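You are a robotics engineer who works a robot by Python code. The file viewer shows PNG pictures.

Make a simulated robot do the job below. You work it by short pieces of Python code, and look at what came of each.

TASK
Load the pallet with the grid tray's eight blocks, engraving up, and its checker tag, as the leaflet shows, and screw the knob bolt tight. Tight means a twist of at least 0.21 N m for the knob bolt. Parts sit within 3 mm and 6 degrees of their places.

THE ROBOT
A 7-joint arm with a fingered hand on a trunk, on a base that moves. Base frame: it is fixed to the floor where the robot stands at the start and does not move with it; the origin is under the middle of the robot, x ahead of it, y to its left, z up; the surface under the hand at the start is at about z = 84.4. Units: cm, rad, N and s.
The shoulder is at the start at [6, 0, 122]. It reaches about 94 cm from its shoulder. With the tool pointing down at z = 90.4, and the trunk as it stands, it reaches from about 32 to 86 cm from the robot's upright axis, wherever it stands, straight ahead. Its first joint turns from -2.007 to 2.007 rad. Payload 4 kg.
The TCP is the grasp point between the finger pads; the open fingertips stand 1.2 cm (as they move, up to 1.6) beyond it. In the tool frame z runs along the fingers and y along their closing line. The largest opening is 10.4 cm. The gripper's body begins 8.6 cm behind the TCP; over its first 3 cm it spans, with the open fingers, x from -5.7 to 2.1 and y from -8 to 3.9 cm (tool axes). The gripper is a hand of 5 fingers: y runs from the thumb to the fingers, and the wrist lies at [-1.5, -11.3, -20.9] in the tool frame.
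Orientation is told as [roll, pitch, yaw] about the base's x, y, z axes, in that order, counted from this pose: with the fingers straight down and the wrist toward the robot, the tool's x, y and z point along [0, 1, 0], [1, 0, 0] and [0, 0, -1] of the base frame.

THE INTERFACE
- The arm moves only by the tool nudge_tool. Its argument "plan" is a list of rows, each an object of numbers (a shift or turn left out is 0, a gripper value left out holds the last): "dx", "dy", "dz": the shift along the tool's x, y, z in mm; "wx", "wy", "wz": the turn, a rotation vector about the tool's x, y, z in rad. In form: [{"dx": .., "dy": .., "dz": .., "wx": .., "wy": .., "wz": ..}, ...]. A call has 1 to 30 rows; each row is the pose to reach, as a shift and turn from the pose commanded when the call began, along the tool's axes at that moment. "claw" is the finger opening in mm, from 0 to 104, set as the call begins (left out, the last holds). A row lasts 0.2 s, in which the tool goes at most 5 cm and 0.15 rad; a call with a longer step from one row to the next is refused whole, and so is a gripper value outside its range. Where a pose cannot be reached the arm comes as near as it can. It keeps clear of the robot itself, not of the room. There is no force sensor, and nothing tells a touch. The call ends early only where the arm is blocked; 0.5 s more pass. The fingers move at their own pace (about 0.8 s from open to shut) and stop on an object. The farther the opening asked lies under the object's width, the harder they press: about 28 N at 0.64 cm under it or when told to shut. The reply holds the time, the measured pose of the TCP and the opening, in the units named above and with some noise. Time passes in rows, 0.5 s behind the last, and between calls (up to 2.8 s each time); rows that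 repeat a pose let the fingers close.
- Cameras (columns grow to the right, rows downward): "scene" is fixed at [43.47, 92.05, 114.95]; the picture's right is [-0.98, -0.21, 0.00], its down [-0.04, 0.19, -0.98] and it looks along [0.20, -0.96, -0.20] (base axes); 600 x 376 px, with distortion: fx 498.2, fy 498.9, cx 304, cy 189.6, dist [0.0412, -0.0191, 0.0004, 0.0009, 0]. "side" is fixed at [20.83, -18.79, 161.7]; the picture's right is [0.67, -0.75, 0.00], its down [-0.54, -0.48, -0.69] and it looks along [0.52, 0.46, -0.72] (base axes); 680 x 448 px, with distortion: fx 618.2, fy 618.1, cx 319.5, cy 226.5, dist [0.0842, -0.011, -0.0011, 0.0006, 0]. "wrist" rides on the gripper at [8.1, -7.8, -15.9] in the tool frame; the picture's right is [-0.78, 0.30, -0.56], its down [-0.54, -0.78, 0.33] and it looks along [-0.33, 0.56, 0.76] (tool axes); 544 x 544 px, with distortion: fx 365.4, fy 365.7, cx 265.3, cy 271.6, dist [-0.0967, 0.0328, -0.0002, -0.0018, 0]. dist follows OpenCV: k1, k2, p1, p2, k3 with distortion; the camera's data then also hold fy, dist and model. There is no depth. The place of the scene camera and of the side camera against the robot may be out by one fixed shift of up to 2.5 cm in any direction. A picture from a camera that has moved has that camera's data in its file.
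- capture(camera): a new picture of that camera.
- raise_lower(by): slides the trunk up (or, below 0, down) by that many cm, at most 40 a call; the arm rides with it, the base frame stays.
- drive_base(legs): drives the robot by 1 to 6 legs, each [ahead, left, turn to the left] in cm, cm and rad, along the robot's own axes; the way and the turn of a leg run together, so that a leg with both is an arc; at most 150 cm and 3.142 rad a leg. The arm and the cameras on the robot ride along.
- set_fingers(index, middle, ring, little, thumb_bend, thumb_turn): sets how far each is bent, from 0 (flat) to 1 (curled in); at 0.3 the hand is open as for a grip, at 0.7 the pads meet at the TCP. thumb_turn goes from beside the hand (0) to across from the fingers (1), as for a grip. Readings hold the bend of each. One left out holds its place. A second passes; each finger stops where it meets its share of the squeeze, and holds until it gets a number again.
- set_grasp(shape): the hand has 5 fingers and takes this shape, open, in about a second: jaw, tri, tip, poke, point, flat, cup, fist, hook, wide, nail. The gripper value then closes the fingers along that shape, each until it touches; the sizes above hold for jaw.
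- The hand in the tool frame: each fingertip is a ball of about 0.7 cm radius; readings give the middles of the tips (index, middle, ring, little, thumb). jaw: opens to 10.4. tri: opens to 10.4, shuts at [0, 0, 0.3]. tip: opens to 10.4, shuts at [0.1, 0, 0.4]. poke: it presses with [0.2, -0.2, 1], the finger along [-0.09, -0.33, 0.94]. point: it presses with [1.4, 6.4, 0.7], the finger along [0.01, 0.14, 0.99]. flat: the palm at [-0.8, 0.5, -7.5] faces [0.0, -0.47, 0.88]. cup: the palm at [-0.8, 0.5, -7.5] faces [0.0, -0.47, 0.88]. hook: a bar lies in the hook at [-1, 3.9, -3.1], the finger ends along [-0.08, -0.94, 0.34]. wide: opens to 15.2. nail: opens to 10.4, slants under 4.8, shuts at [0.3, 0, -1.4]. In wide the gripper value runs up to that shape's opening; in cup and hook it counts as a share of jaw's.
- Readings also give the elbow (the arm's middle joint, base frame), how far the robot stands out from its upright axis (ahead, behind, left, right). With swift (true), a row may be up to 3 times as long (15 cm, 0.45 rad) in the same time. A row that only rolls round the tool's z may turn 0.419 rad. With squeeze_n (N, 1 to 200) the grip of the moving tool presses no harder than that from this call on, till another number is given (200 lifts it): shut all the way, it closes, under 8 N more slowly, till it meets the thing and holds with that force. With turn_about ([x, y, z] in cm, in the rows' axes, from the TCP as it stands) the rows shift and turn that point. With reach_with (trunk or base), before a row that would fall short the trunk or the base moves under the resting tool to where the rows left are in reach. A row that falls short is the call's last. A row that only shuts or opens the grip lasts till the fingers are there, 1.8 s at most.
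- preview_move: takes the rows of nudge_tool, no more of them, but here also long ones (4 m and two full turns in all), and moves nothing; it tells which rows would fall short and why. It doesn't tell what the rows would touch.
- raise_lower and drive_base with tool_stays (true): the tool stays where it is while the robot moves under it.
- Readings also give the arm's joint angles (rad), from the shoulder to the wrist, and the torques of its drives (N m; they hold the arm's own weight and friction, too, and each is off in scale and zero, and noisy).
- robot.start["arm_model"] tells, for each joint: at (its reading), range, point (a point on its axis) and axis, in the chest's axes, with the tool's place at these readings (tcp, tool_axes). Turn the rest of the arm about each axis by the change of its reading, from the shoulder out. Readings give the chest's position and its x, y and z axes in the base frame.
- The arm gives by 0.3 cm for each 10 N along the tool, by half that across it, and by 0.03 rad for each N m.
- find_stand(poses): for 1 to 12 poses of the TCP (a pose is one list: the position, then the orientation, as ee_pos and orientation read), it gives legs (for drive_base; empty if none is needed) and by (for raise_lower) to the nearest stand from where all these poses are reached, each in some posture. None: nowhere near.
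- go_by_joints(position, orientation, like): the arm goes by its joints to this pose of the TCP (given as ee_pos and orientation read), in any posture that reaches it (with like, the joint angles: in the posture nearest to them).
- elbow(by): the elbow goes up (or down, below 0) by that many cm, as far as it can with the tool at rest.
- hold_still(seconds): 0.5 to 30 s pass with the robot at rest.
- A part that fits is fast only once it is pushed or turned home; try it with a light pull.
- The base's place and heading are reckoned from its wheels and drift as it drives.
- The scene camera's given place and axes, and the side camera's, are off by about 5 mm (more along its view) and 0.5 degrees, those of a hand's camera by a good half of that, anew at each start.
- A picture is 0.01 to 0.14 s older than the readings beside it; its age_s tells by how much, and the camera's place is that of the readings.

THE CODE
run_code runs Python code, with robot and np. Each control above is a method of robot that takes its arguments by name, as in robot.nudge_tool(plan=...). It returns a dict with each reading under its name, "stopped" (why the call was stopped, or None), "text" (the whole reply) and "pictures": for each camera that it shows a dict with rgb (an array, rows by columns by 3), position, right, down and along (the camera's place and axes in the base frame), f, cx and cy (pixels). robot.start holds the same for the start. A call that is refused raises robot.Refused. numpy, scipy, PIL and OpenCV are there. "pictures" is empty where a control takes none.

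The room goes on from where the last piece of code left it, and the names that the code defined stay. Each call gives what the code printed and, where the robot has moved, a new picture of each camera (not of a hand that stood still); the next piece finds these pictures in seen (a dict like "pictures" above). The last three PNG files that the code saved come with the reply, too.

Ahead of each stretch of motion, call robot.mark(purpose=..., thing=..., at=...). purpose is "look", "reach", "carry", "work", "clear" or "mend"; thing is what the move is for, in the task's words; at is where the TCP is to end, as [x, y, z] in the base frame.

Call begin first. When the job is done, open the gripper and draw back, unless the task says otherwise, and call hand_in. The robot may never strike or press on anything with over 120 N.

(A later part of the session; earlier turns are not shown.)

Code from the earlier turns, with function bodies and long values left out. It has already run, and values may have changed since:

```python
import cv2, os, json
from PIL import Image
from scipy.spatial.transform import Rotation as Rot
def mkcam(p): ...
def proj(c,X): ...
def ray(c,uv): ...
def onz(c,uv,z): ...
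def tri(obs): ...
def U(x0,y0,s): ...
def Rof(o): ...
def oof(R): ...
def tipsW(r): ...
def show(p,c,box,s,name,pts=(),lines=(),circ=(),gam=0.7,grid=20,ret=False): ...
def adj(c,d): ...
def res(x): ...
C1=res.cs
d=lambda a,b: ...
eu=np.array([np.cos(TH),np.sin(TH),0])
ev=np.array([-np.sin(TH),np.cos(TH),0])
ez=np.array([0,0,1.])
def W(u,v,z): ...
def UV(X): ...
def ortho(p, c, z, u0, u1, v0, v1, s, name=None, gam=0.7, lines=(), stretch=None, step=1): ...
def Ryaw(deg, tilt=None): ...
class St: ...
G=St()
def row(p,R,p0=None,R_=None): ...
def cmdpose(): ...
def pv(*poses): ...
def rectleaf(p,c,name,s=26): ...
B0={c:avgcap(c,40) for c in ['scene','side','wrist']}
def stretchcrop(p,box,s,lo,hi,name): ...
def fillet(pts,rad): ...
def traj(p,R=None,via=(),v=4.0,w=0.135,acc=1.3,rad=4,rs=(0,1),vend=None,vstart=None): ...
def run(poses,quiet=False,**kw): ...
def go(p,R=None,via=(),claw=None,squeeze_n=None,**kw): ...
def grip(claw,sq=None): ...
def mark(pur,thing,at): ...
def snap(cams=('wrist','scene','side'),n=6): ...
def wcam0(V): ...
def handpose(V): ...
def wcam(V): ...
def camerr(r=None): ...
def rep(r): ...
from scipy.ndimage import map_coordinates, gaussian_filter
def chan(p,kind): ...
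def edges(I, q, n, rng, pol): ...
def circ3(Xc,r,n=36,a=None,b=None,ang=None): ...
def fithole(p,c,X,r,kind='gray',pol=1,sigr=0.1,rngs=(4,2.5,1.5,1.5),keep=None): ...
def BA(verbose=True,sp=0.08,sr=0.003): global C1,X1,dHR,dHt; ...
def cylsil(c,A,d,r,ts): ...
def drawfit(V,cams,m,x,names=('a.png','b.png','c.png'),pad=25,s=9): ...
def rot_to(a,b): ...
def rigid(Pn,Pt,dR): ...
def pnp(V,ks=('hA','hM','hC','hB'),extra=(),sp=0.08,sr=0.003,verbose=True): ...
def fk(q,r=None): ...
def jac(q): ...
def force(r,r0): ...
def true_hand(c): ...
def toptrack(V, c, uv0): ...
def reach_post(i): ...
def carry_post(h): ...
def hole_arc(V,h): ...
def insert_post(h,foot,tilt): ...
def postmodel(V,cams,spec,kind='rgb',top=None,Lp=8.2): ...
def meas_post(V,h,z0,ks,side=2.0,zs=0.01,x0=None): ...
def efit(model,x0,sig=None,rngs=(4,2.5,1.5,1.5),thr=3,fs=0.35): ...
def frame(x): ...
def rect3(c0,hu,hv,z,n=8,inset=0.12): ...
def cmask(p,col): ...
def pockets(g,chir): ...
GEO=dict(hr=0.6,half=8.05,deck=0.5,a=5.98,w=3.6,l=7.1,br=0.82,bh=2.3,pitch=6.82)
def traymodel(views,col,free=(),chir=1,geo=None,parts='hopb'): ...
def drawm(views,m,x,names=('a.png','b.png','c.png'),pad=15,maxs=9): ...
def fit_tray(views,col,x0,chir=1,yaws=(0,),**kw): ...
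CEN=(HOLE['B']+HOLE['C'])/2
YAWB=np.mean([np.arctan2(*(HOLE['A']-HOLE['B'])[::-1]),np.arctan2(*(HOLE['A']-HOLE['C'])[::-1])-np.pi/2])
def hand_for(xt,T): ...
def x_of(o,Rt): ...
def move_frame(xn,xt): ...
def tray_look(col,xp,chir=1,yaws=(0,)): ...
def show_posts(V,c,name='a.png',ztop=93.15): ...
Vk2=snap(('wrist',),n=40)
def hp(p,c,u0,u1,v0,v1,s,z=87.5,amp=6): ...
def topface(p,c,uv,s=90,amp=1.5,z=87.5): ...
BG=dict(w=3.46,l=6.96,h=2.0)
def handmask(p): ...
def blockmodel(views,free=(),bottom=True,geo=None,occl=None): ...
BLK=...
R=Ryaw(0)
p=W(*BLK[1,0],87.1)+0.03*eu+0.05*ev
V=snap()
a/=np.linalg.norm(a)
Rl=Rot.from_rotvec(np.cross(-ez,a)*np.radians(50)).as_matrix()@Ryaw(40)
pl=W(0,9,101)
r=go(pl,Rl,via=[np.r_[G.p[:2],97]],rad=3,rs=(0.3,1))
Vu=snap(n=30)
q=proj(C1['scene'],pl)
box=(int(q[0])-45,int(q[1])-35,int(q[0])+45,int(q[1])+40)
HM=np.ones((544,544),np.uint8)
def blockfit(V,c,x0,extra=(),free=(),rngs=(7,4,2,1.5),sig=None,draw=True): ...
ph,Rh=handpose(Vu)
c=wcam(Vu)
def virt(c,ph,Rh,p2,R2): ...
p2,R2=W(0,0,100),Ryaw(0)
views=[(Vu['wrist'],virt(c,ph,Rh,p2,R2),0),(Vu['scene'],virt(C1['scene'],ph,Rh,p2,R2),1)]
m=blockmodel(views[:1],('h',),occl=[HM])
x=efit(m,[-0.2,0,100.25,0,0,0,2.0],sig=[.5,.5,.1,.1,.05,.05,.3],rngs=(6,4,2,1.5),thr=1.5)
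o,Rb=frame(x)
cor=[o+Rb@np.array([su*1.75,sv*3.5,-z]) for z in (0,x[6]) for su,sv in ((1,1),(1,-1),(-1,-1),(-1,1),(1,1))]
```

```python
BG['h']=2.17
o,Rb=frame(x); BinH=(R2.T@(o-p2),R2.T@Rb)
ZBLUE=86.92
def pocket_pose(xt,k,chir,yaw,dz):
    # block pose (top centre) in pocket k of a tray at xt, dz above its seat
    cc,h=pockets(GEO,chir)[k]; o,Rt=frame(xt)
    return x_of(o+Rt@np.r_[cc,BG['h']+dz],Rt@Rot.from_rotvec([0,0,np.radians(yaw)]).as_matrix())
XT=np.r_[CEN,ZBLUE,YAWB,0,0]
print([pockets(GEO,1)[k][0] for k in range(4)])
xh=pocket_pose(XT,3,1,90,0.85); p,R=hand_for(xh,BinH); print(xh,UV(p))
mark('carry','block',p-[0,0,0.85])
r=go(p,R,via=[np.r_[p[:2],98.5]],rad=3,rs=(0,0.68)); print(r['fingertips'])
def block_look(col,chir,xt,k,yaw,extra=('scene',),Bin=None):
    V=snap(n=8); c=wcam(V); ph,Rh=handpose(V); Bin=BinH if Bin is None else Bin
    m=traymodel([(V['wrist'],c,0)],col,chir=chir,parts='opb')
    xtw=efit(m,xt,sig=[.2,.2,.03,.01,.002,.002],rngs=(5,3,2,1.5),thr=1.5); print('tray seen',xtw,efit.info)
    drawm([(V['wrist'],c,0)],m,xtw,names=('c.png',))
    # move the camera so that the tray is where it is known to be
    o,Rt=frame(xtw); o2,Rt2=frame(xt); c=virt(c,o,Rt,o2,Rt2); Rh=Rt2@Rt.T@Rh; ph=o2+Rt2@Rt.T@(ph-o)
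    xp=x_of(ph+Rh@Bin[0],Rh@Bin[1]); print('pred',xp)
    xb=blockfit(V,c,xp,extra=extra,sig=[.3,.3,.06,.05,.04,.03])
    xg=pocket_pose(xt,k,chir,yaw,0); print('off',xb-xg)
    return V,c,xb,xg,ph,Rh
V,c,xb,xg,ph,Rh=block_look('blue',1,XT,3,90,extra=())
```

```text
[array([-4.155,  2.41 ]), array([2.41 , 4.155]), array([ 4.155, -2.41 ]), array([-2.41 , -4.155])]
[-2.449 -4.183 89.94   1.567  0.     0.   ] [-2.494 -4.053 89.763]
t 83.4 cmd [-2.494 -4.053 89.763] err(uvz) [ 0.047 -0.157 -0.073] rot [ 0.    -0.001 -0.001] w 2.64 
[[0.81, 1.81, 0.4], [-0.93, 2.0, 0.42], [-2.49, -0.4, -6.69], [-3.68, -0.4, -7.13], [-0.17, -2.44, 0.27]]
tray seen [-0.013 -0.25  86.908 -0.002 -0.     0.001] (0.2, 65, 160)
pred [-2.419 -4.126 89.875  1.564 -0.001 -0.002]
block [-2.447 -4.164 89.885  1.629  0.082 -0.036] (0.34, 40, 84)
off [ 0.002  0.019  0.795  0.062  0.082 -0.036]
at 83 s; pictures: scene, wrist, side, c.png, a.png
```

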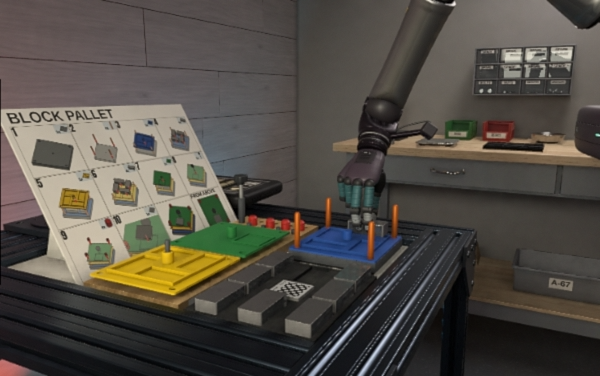

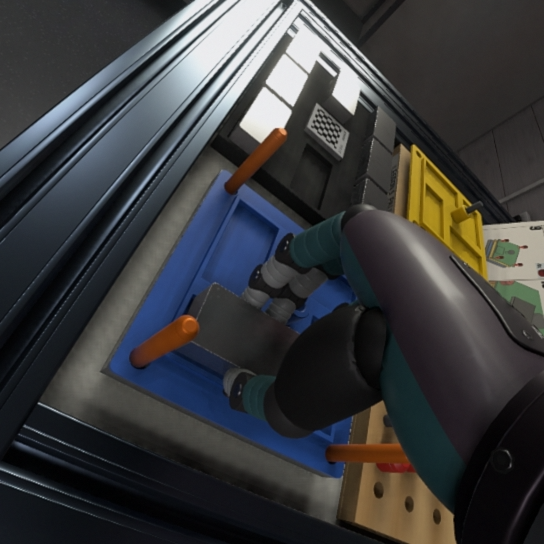

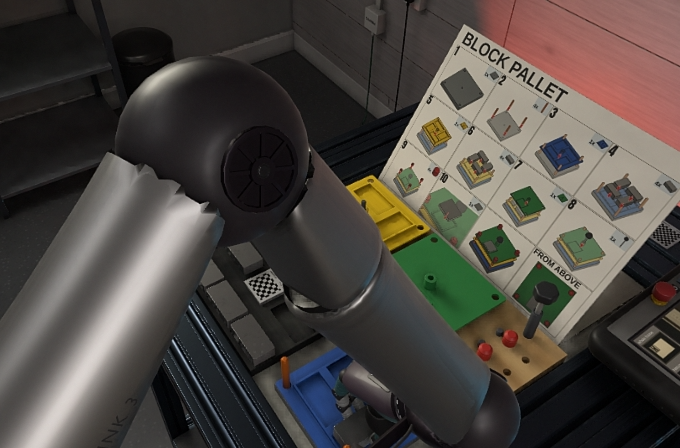

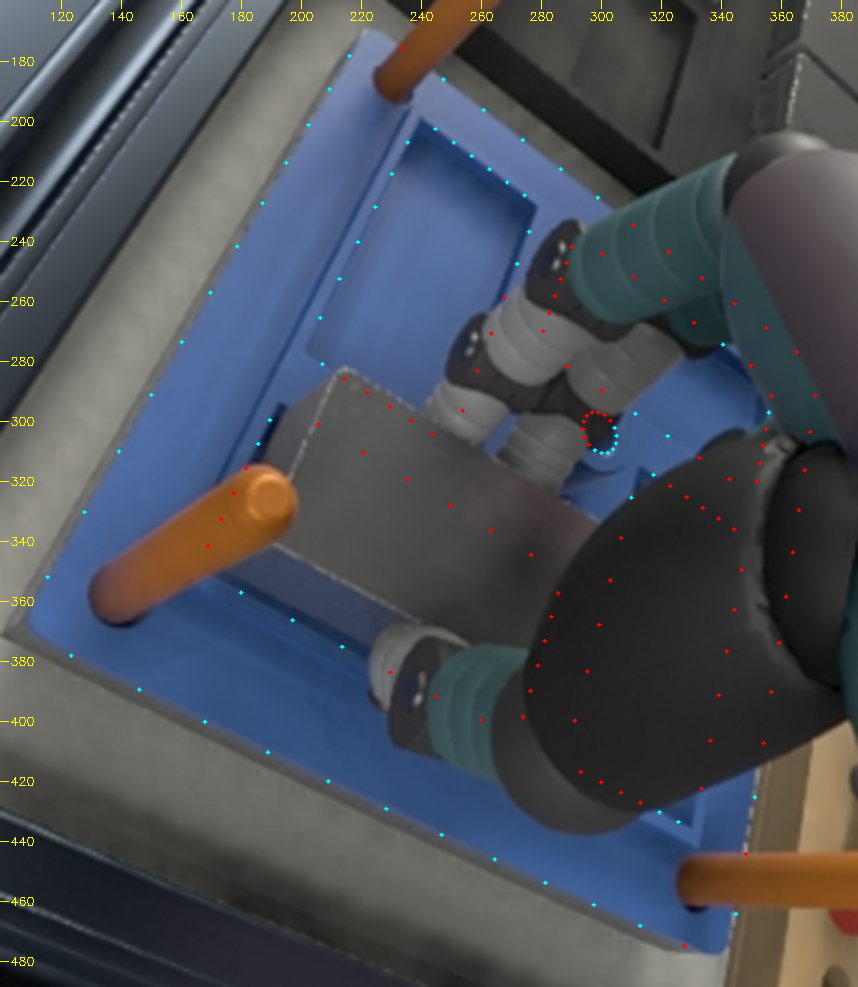

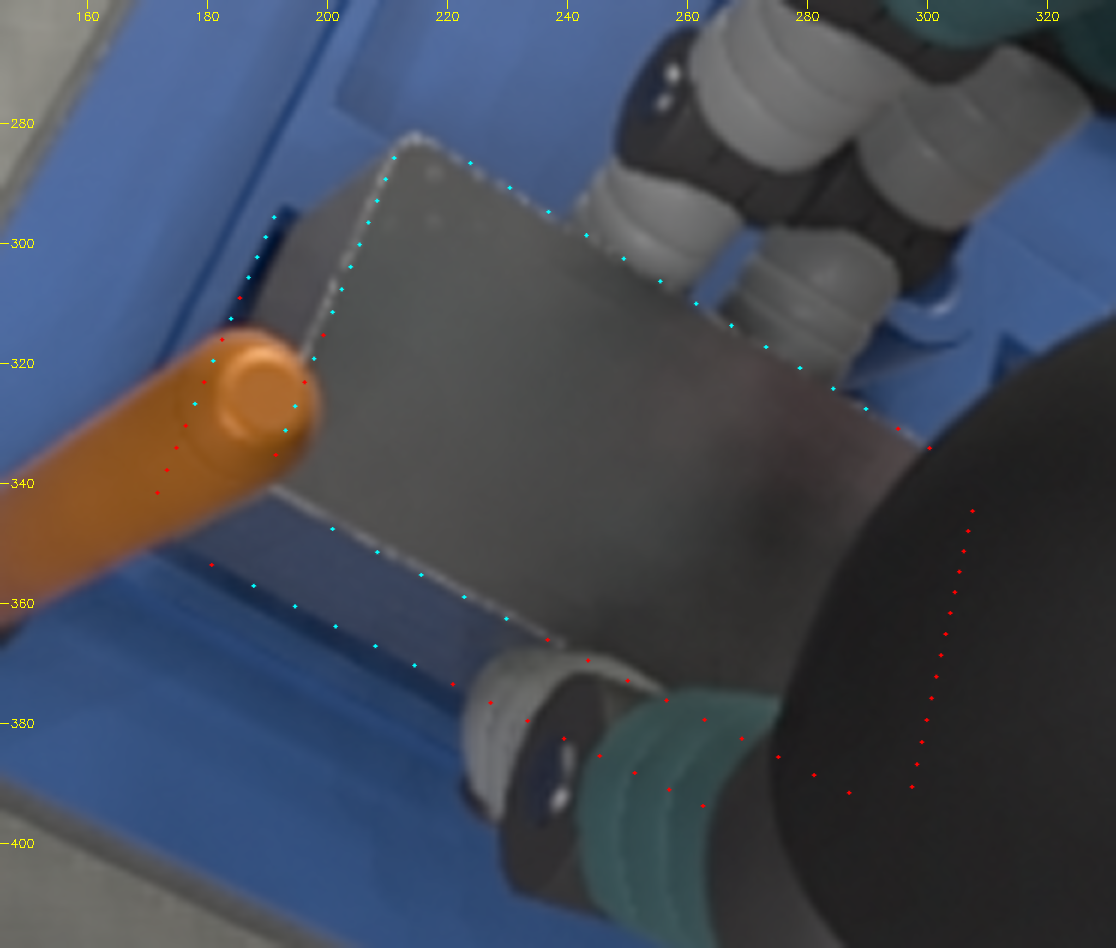

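```python
def box_lines(x,g=None):
    g=BG if g is None else g; o,Rb=frame(x)
    cor=[o+Rb@np.array([su*g['w']/2,sv*g['l']/2,-z]) for z in (0,g['h']) for su,sv in ((1,1),(1,-1),(-1,-1),(-1,1),(1,1))]
    return [cor[:5],cor[5:]]
def rim_lines(xt,k,chir):
    cc,h=pockets(GEO,chir)[k]; o,Rt=frame(xt)
    return [[o+Rt@np.r_[cc+h*[a,b],GEO['deck']] for a,b in ((1,1),(1,-1),(-1,-1),(-1,1),(1,1))]]
def set_block(xb,xg,press=0.12):
    r0=G.r; dz=xb[2]-xg[2]
    zs=[dz-0.12,0.52,0.36,0.18,0.0,-press]
    r=run([move_frame(xb,xg+[0,0,z,0,0,0]) for z in zs]); print('F',force(r,r0)[0],r['fingertips'])
def seat_look(col,chir,xt,k,yaw,Bin=None):
    V=snap(n=8); c=wcam(V); ph,Rh=handpose(V); Bin=BinH if Bin is None else Bin
    m=traymodel([(V['wrist'],c,0)],col,chir=chir,parts='opb')
    xtw=efit(m,xt,sig=[.2,.2,.06,.01,.002,.002],rngs=(5,3,2,1.5),thr=1.5); print('tray seen',xtw,efit.info)
    o,Rt=frame(xtw); o2,Rt2=frame(xt); c=virt(c,o,Rt,o2,Rt2); Rh=Rt2@Rt.T@Rh; ph=o2+Rt2@Rt.T@(ph-o)
    xg=pocket_pose(xt,k,chir,yaw,0); print('pred-goal',x_of(ph+Rh@Bin[0],Rh@Bin[1])-xg)
    show(V['wrist'],c,(150,255,320,410),7,'a.png',lines=box_lines(xg)[:1],gam=0.6)
    q=proj(C1['scene'],W(*xg[:3])); show(V['scene'],C1['scene'],(q[0]-40,q[1]-20,q[0]+40,q[1]+25),12,'b.png',lines=box_lines(xg)[:1])
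    return V,c
xb=np.array([-2.419,-4.126,89.875,1.564,-0.001,-0.002])
set_block(xb,xg)
V,c=seat_look('blue',1,XT,3,90)
```

```text
t 84.9 cmd [-2.524 -4.11  88.858] err(uvz) [-0.019 -0.209 -0.073] rot [ 0.004 -0.001 -0.005] w 2.63 
F [ 0.448 -1.45  -0.366] [[0.81, 1.81, 0.4], [-0.93, 2.0, 0.42], [-2.49, -0.4, -6.69], [-3.68, -0.4, -7.13], [-0.1, -2.28, 0.25]]
tray seen [-0.111 -0.283 86.915 -0.003  0.001 -0.002] (0.19, 65, 160)
pred-goal [ 0.034 -0.014 -0.118 -0.003  0.    -0.   ]
at 85 s; pictures: scene, wrist, side, a.png, b.png
```

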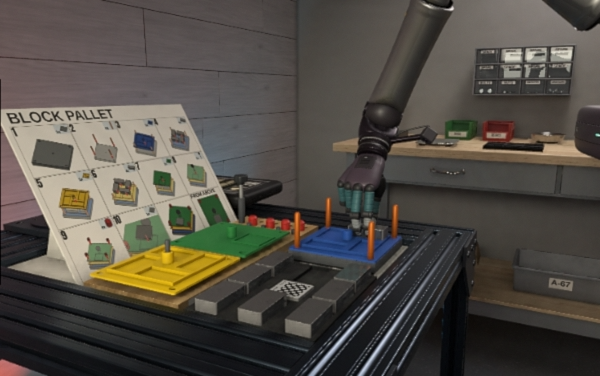

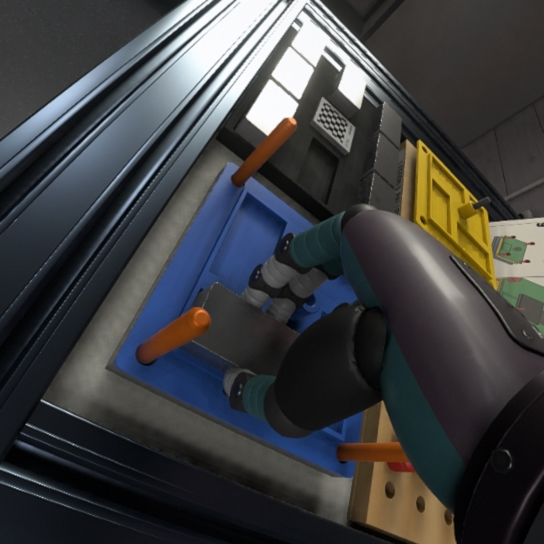

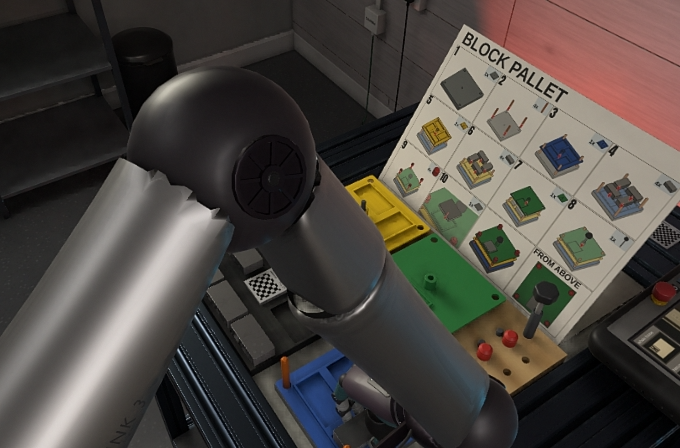

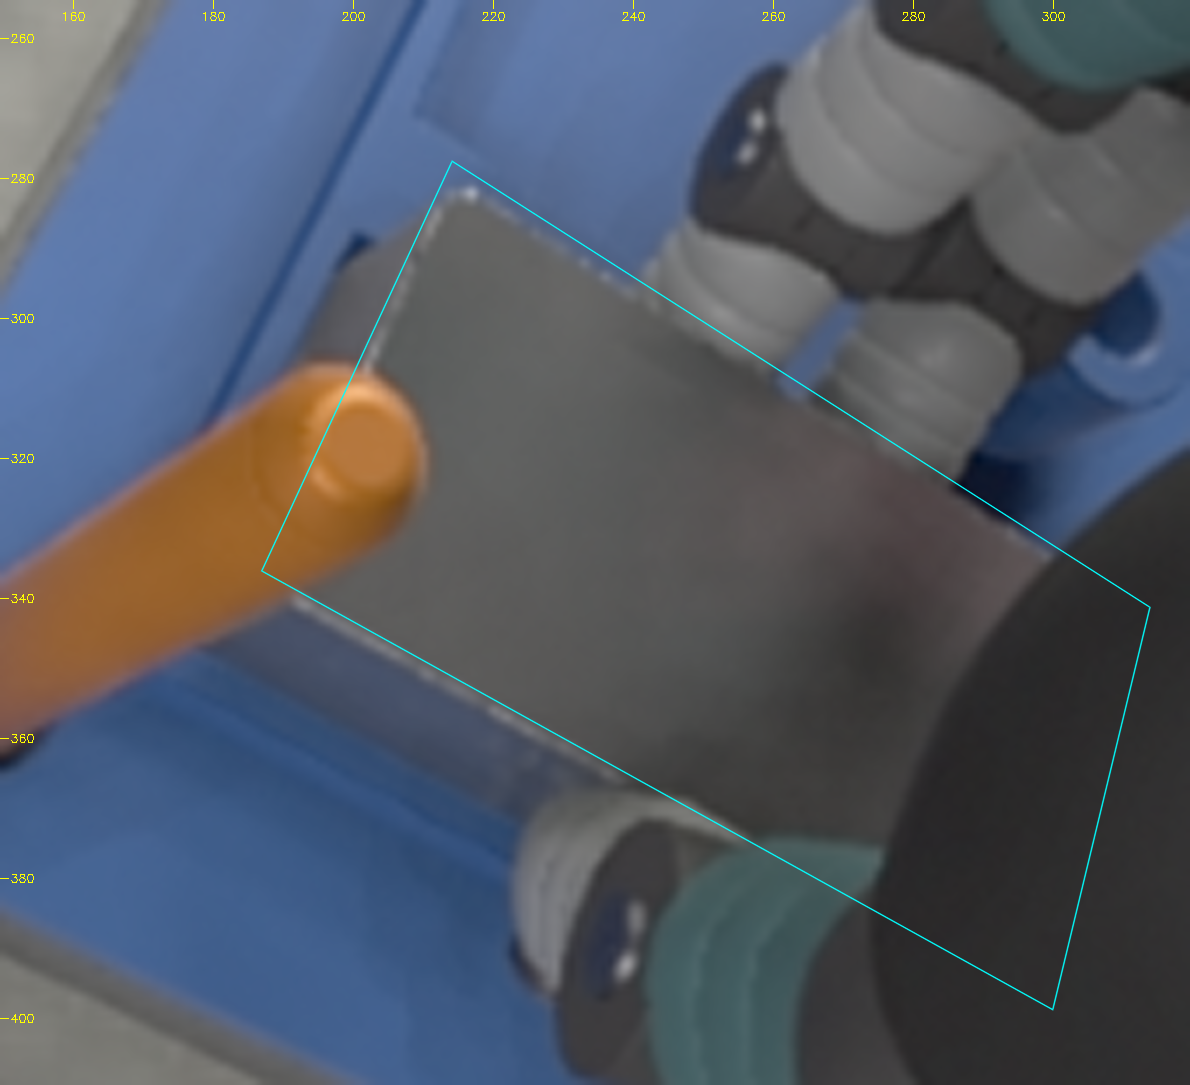

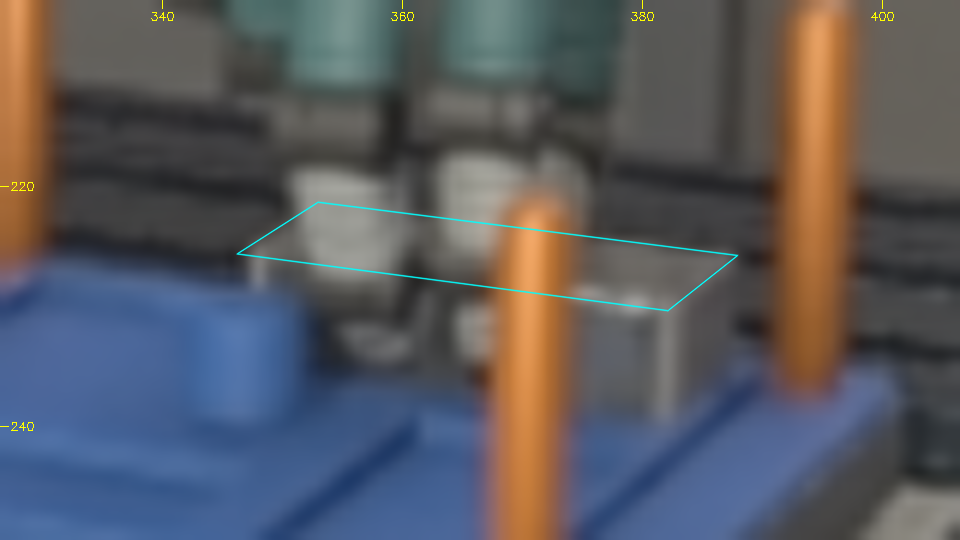

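```python
i1,_=ortho(Vk2['wrist'],wcam(Vk2),85.8,-14,-6,12,20,110,gam=0.45)
i2,_=ortho(B0['side'],C1['side'],85.8,-14,-6,12,20,110,gam=0.45)
i3,_=ortho(V['wrist'],c,85.8,-14,-6,12,20,110,gam=0.45)
Image.fromarray(np.vstack([i1[300:600],i2[300:600],i3[300:600],i1[:30]])).save('a.png')
show(B0['scene'],C1['scene'],(290,230,430,350),8,'b.png',gam=0.5,lines=[[W(-10,12,z),W(-10,34,z)] for z in (84.4,86.0)])
```

```text
at 85 s; pictures: a.png, b.png
```

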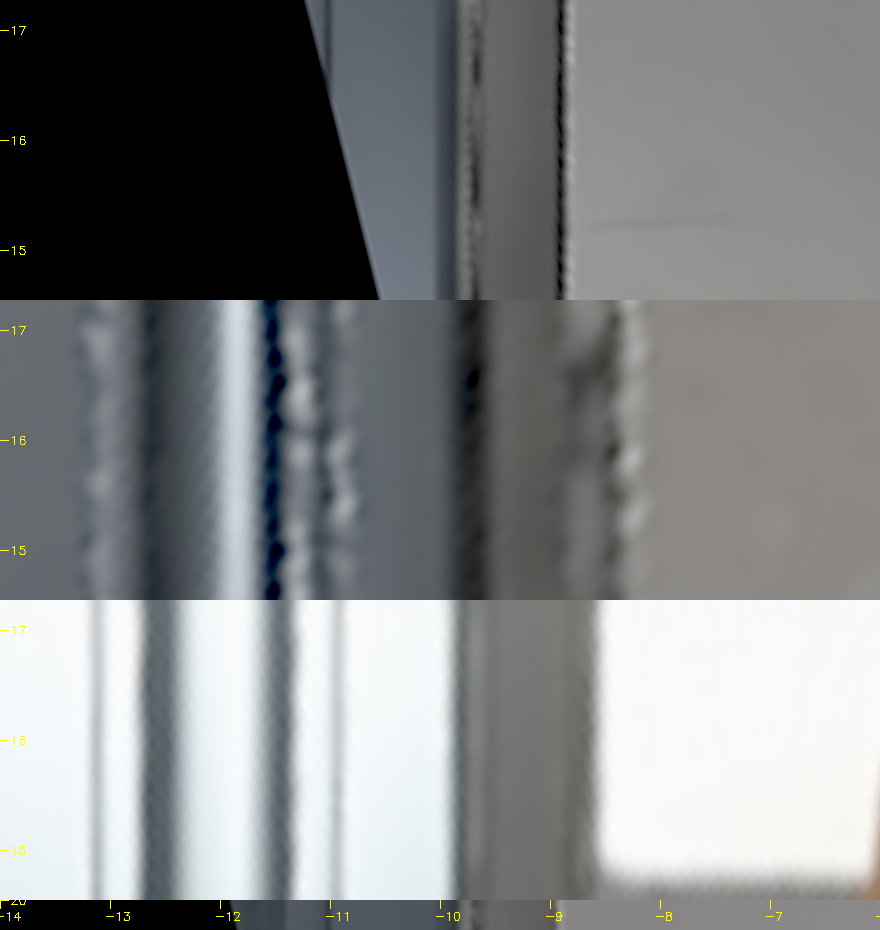

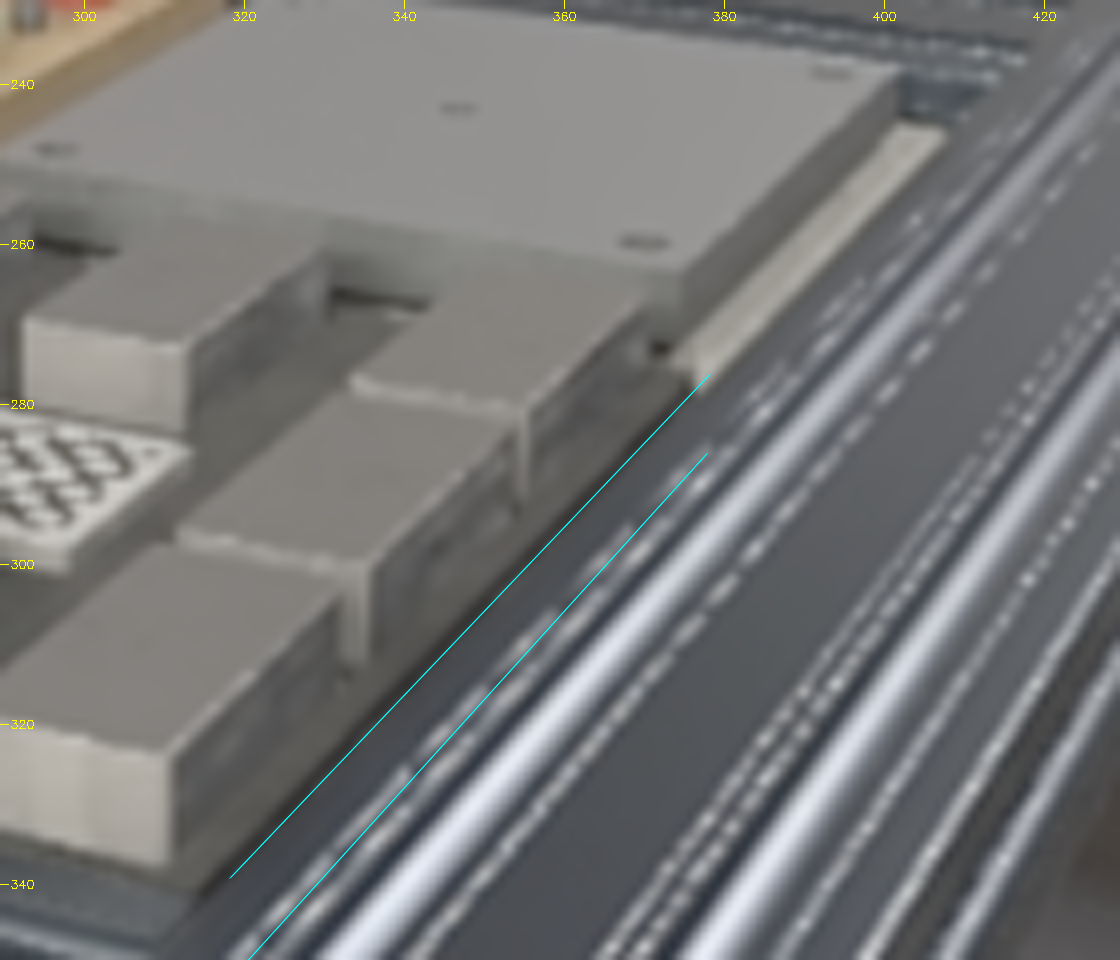

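```python
_edges=edges
def edges(I,q,n,rng,pol):
    if pol!=2: return _edges(I,q,n,rng,pol)
    from scipy.ndimage import gaussian_filter1d as g1
    t=np.arange(-rng-2,rng+2.01,0.25); P=q[:,None,:]+t[None,:,None]*n[:,None,:]; tn=np.c_[-n[:,1],n[:,0]]
    s=sum(map_coordinates(I,[P[...,1]+k*tn[:,1:2],P[...,0]+k*tn[:,0:1]],order=1,mode='nearest') for k in (-2,-1,0,1,2))/5
    s=g1(s,1.2,axis=1); g=s-np.maximum(np.roll(s,6,1),np.roll(s,-6,1)); g[:,:8]=-99; g[:,-8:]=-99
    i=np.argmax(g,1); k=np.arange(len(q))
    # refine on the brightness peak itself
    j=i+np.argmax(np.stack([s[k,i+d] for d in range(-3,4)],1),1)-3
    a,b,c=s[k,j-1],s[k,j],s[k,j+1]; den=np.minimum(a-2*b+c,-1e-6); off=np.clip(0.5*(a-c)/den,-1,1)
    return q+(t[j]+0.25*off)[:,None]*n,np.maximum(g[k,i],0)
def blockmodel2(p,c):
    im=p['f32']; org=cv2.dilate(((im[...,0]>1.35*im[...,1])&(im[...,0]>1.9*im[...,2])&(im[...,0]>40)).astype(np.uint8),np.ones((7,7),np.uint8))
    M=HM*(1-org); gr=im.mean(2)
    def m(x):
        o,R=frame(x); out=[]; n=16
        P,T,N=rect3([0,0],BG['w']/2-0.035,BG['l']/2-0.035,-0.03,n=n,inset=0.18); cl=R.T@(c['C']-o)
        ff=m.face.setdefault(0,np.repeat([np.mean(np.sum((cl-P)*N,1)[i*n:(i+1)*n])>0 for i in range(4)],n))
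        out.append((gr,c,o+P[ff]@R.T,T[ff]@R.T,N[ff]@R.T,2,M,0))
        Pf=P[~ff]+0.02*N[~ff]+[0,0,0.01]; out.append((im,c,o+Pf@R.T,T[~ff]@R.T,N[~ff]@R.T,0,M,0))
        Pb=P[ff]+0.025*N[ff]; Pb[:,2]=-BG['h']+0.03; out.append((im,c,o+Pb@R.T,T[ff]@R.T,N[ff]@R.T,0,M,0))
        return out
    m.face={}; return m
def release_and_reach(key,xoff=0.0,R=None,zup=95.6,op=44,thing='block',rs=(0.22,0.8),z=87.15):
    R=Ryaw(0) if R is None else R
    p=W(BLK[key][0]+0.06,BLK[key][1]+xoff+0.05,z)
    mark('clear',thing,np.r_[G.p[:2],zup]); grip(op)
    mark('reach','block',p)
    go(p,R,via=[np.r_[G.p[:2],zup+1],np.r_[p[:2],zup+1]],rad=2.5,rs=rs)
    V=snap(); c=wcam(V); ph,Rh=handpose(V); print('block in tool',Rh.T@(W(*BLK[key],87.5)-ph))
    show(V['wrist'],c,(120,230,340,440),5,'a.png',gam=0.6,lines=box_lines([*BLK[key],87.5,0,0,0])[:1])
    return V
V=release_and_reach((0,0))
show(V['scene'],C1['scene'],(285,190,410,300),9,'b.png',lines=box_lines(pocket_pose(XT,3,1,90,0))[:1])
show(V['side'],C1['side'],(270,330,450,448),7,'c.png',lines=box_lines(pocket_pose(XT,3,1,90,0))[:1])
```

```text
t 86.3 cmd [-2.524 -4.11  88.858] err(uvz) [-0.    -0.245 -0.038] rot [ 0.004 -0.002 -0.004] w 4.4 
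t 90.6 cmd [-6.98 15.63 87.15] err(uvz) [ 0.001 -0.153  0.128] rot [ 0.004 -0.003  0.005] w 4.4 
block in tool [ 0.104 -0.06  -0.221]
at 91 s; pictures: scene, wrist, side, a.png, b.png, c.png
```

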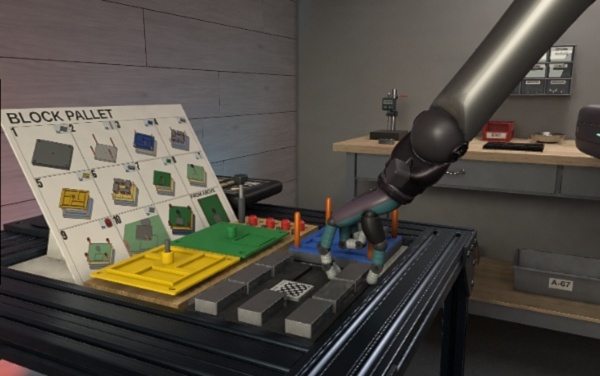

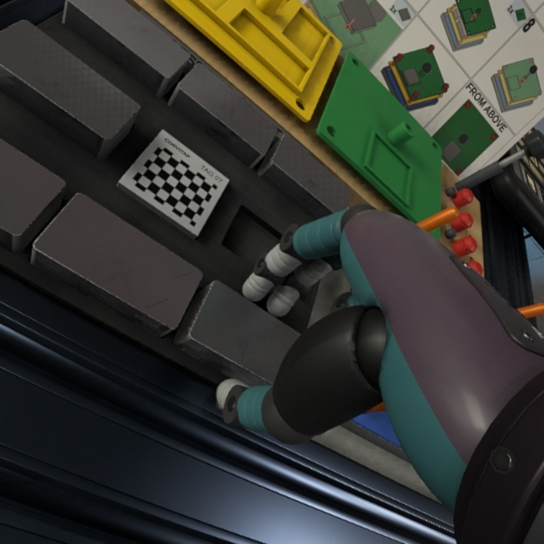

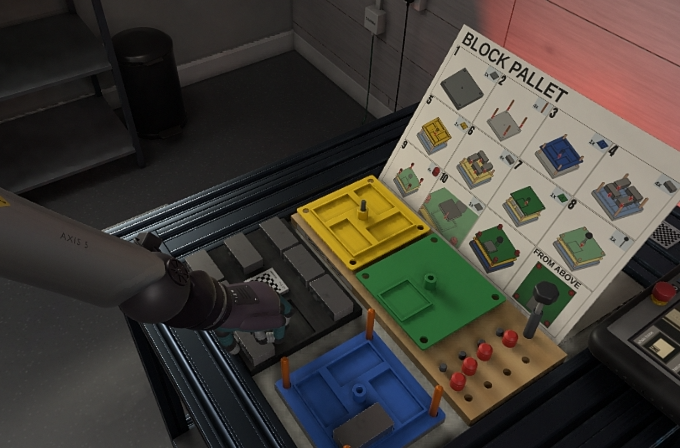

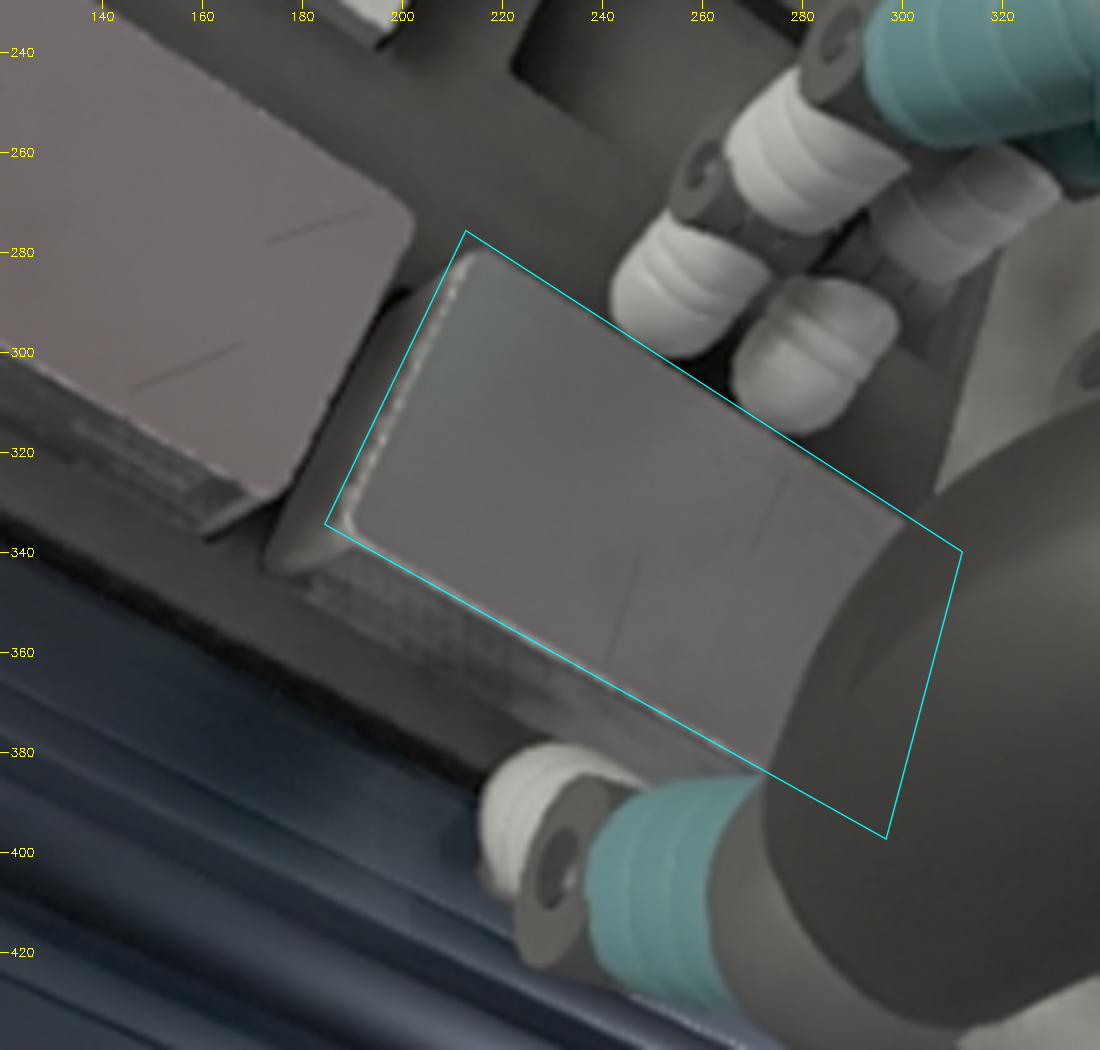

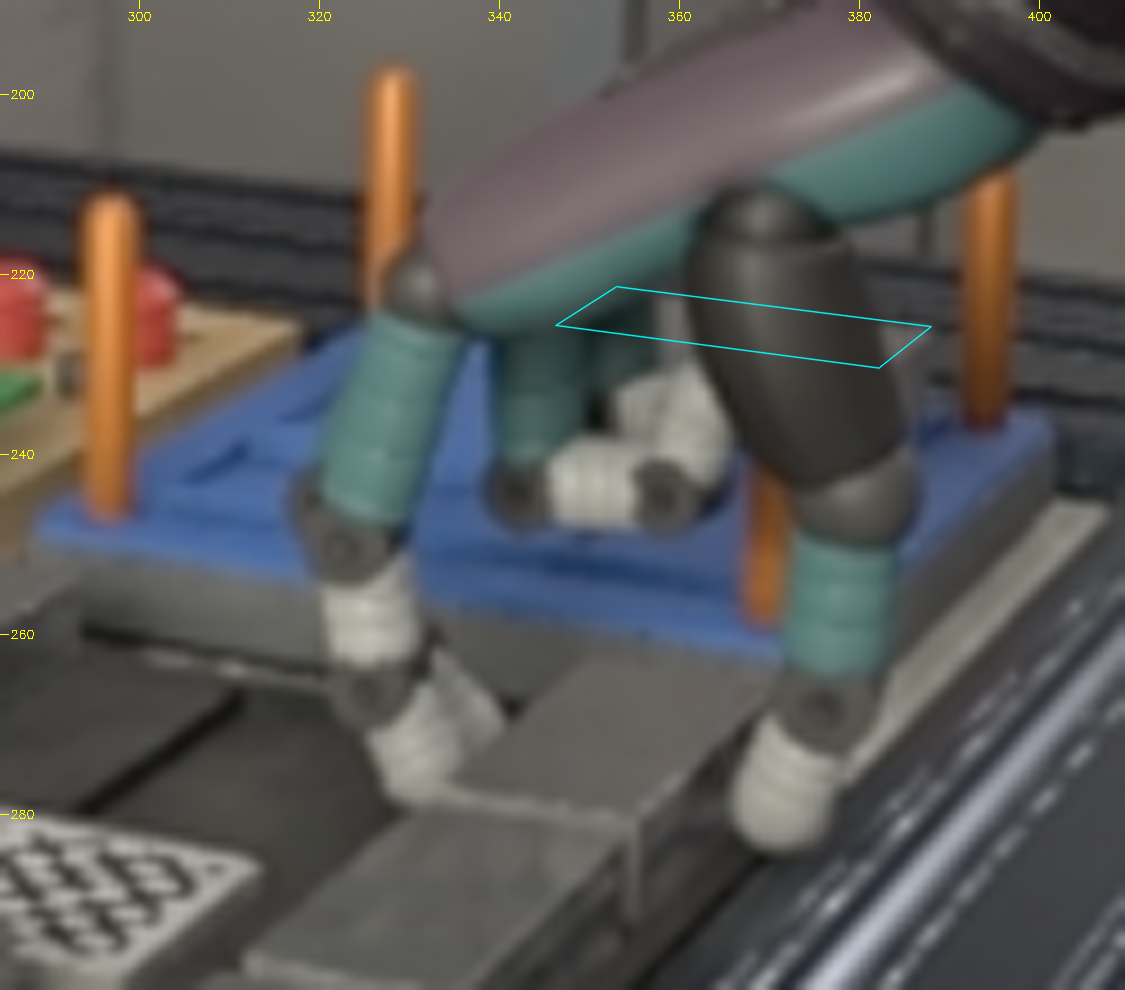

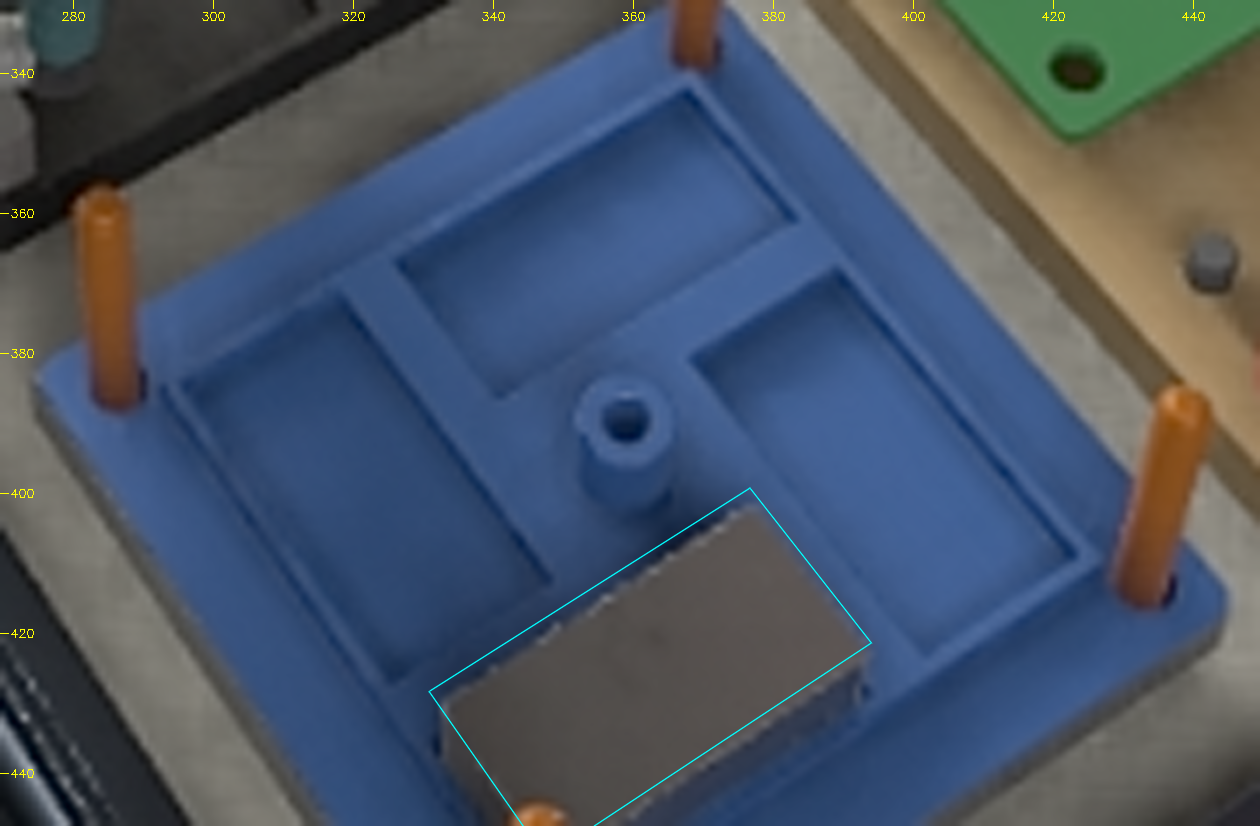

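```python
views=[(V['side'],C1['side'],1)]; m=traymodel(views,'blue',parts='opb')
XT=efit(m,XT,sig=[.3,.3,.005,.02,.001,.001],rngs=(2,1.5,1.5),thr=1.5); XT[2]=ZBLUE; XT[4:]=0; print('tray',XT,efit.info)
BinH0=(BinH[0].copy(),BinH[1].copy())
def grip_block(key):
    global BinH
    r=grip(0,20); V=snap(('wrist',)); c=wcam(V); ph,Rh=handpose(V); print(r['fingertips'])
    m=blockmodel2(V['wrist'],c); m0=lambda x:m(x)[:2]
    x=efit(m0,[BLK[key][0]-0.05,BLK[key][1]-0.05,87.5,0,0,0],sig=[.3,.3,.005,.03,.003,.003],rngs=(4,2.5,1.5),thr=1.0); print('in grid',x,efit.info)
    o,Rb=frame(x); BinH=(Rh.T@(o-ph),Rh.T@Rb); print('BinH',BinH[0])
def carry_block(xt,k,chir,yaw,zup=97.0,rs=(0.22,0.72)):
    xh=pocket_pose(xt,k,chir,yaw,0.9); p,R=hand_for(xh,BinH); p=p+0.08*ev
    mark('carry','block',p-[0,0,0.9])
    r=go(p,R,via=[np.r_[G.p[:2],zup],np.r_[p[:2],zup]],rad=2.2,rs=rs,v=3.6); print(r['fingertips'])
def block_look(col,chir,xt,k,yaw,V=None,rngs=(3,2,1.2,1.2)):
    V=snap(n=8) if V is None else V; c=wcam(V); ph,Rh=handpose(V)
    m=traymodel([(V['wrist'],c,0)],col,chir=chir,parts='opb')
    xtw=efit(m,xt,sig=[.2,.2,.03,.01,.002,.002],rngs=(5,3,2,1.5),thr=1.5); print('tray seen',xtw,efit.info)
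    drawm([(V['wrist'],c,0)],m,xtw,names=('c.png',))
    o,Rt=frame(xtw); o2,Rt2=frame(xt); c=virt(c,o,Rt,o2,Rt2); Rh=Rt2@Rt.T@Rh; ph=o2+Rt2@Rt.T@(ph-o)
    xp=x_of(ph+Rh@BinH[0],Rh@BinH[1]); xg=pocket_pose(xt,k,chir,yaw,0); print('pred-goal',xp-xg)
    m=blockmodel2(V['wrist'],c); xb=efit(m,xp,sig=[.15,.15,.02,.03,.02,.02],rngs=rngs,thr=1.0); print('fit-goal ',xb-xg,efit.info)
    o,Rb=frame(xb); print('bottom off',UV(o-Rb[:,2]*BG['h'])[:2]-xg[:2])
    drawm([(V['wrist'],c,0)],m,xb,pad=25)
    show(V['wrist'],c,(155,265,260,385),10,'b.png',lines=rim_lines(xt,k,chir),gam=0.55)
    return V,c,xb,xg,ph,Rh
grip_block((0,0))
carry_block(XT,0,1,0)
V,c,xb,xg,ph,Rh=block_look('blue',1,XT,0,0)
```

```text
tray [-0.009 -0.146 86.92  -0.003  0.     0.   ] (0.08, 124, 160)
t 92.2 cmd [-6.98 15.63 87.15] err(uvz) [ 0.188 -0.073  0.186] rot [ 0.003 -0.005  0.006] w 2.58 
[[0.87, 1.96, 0.37], [-0.83, 1.88, 0.35], [-2.56, -0.66, -6.2], [-3.52, -0.71, -6.84], [0.0, -2.41, 0.26]]
in grid [-6.932 15.491 87.499 -0.003  0.002 -0.   ] (0.07, 35, 64)
BinH [-0.064 -0.14  -0.164]
t 95.1 cmd [-4.016  2.424 89.827] err(uvz) [ 0.064 -0.189  0.004] rot [ 0.001 -0.004 -0.   ] w 2.58 
[[0.87, 1.96, 0.37], [-0.78, 1.85, 0.42], [-2.48, -0.3, -6.61], [-3.73, -0.55, -7.15], [0.0, -2.41, 0.26]]
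tray seen [ 0.032 -0.22  86.891 -0.003 -0.001  0.   ] (0.18, 59, 160)
pred-goal [ 0.027 -0.034  0.937 -0.001 -0.003 -0.002]
fit-goal  [0.028 0.    0.932 0.015 0.005 0.006] (0.08, 42, 96)
bottom off [ 0.016 -0.013]
at 95 s; pictures: scene, wrist, side, c.png, a.png, b.png
```

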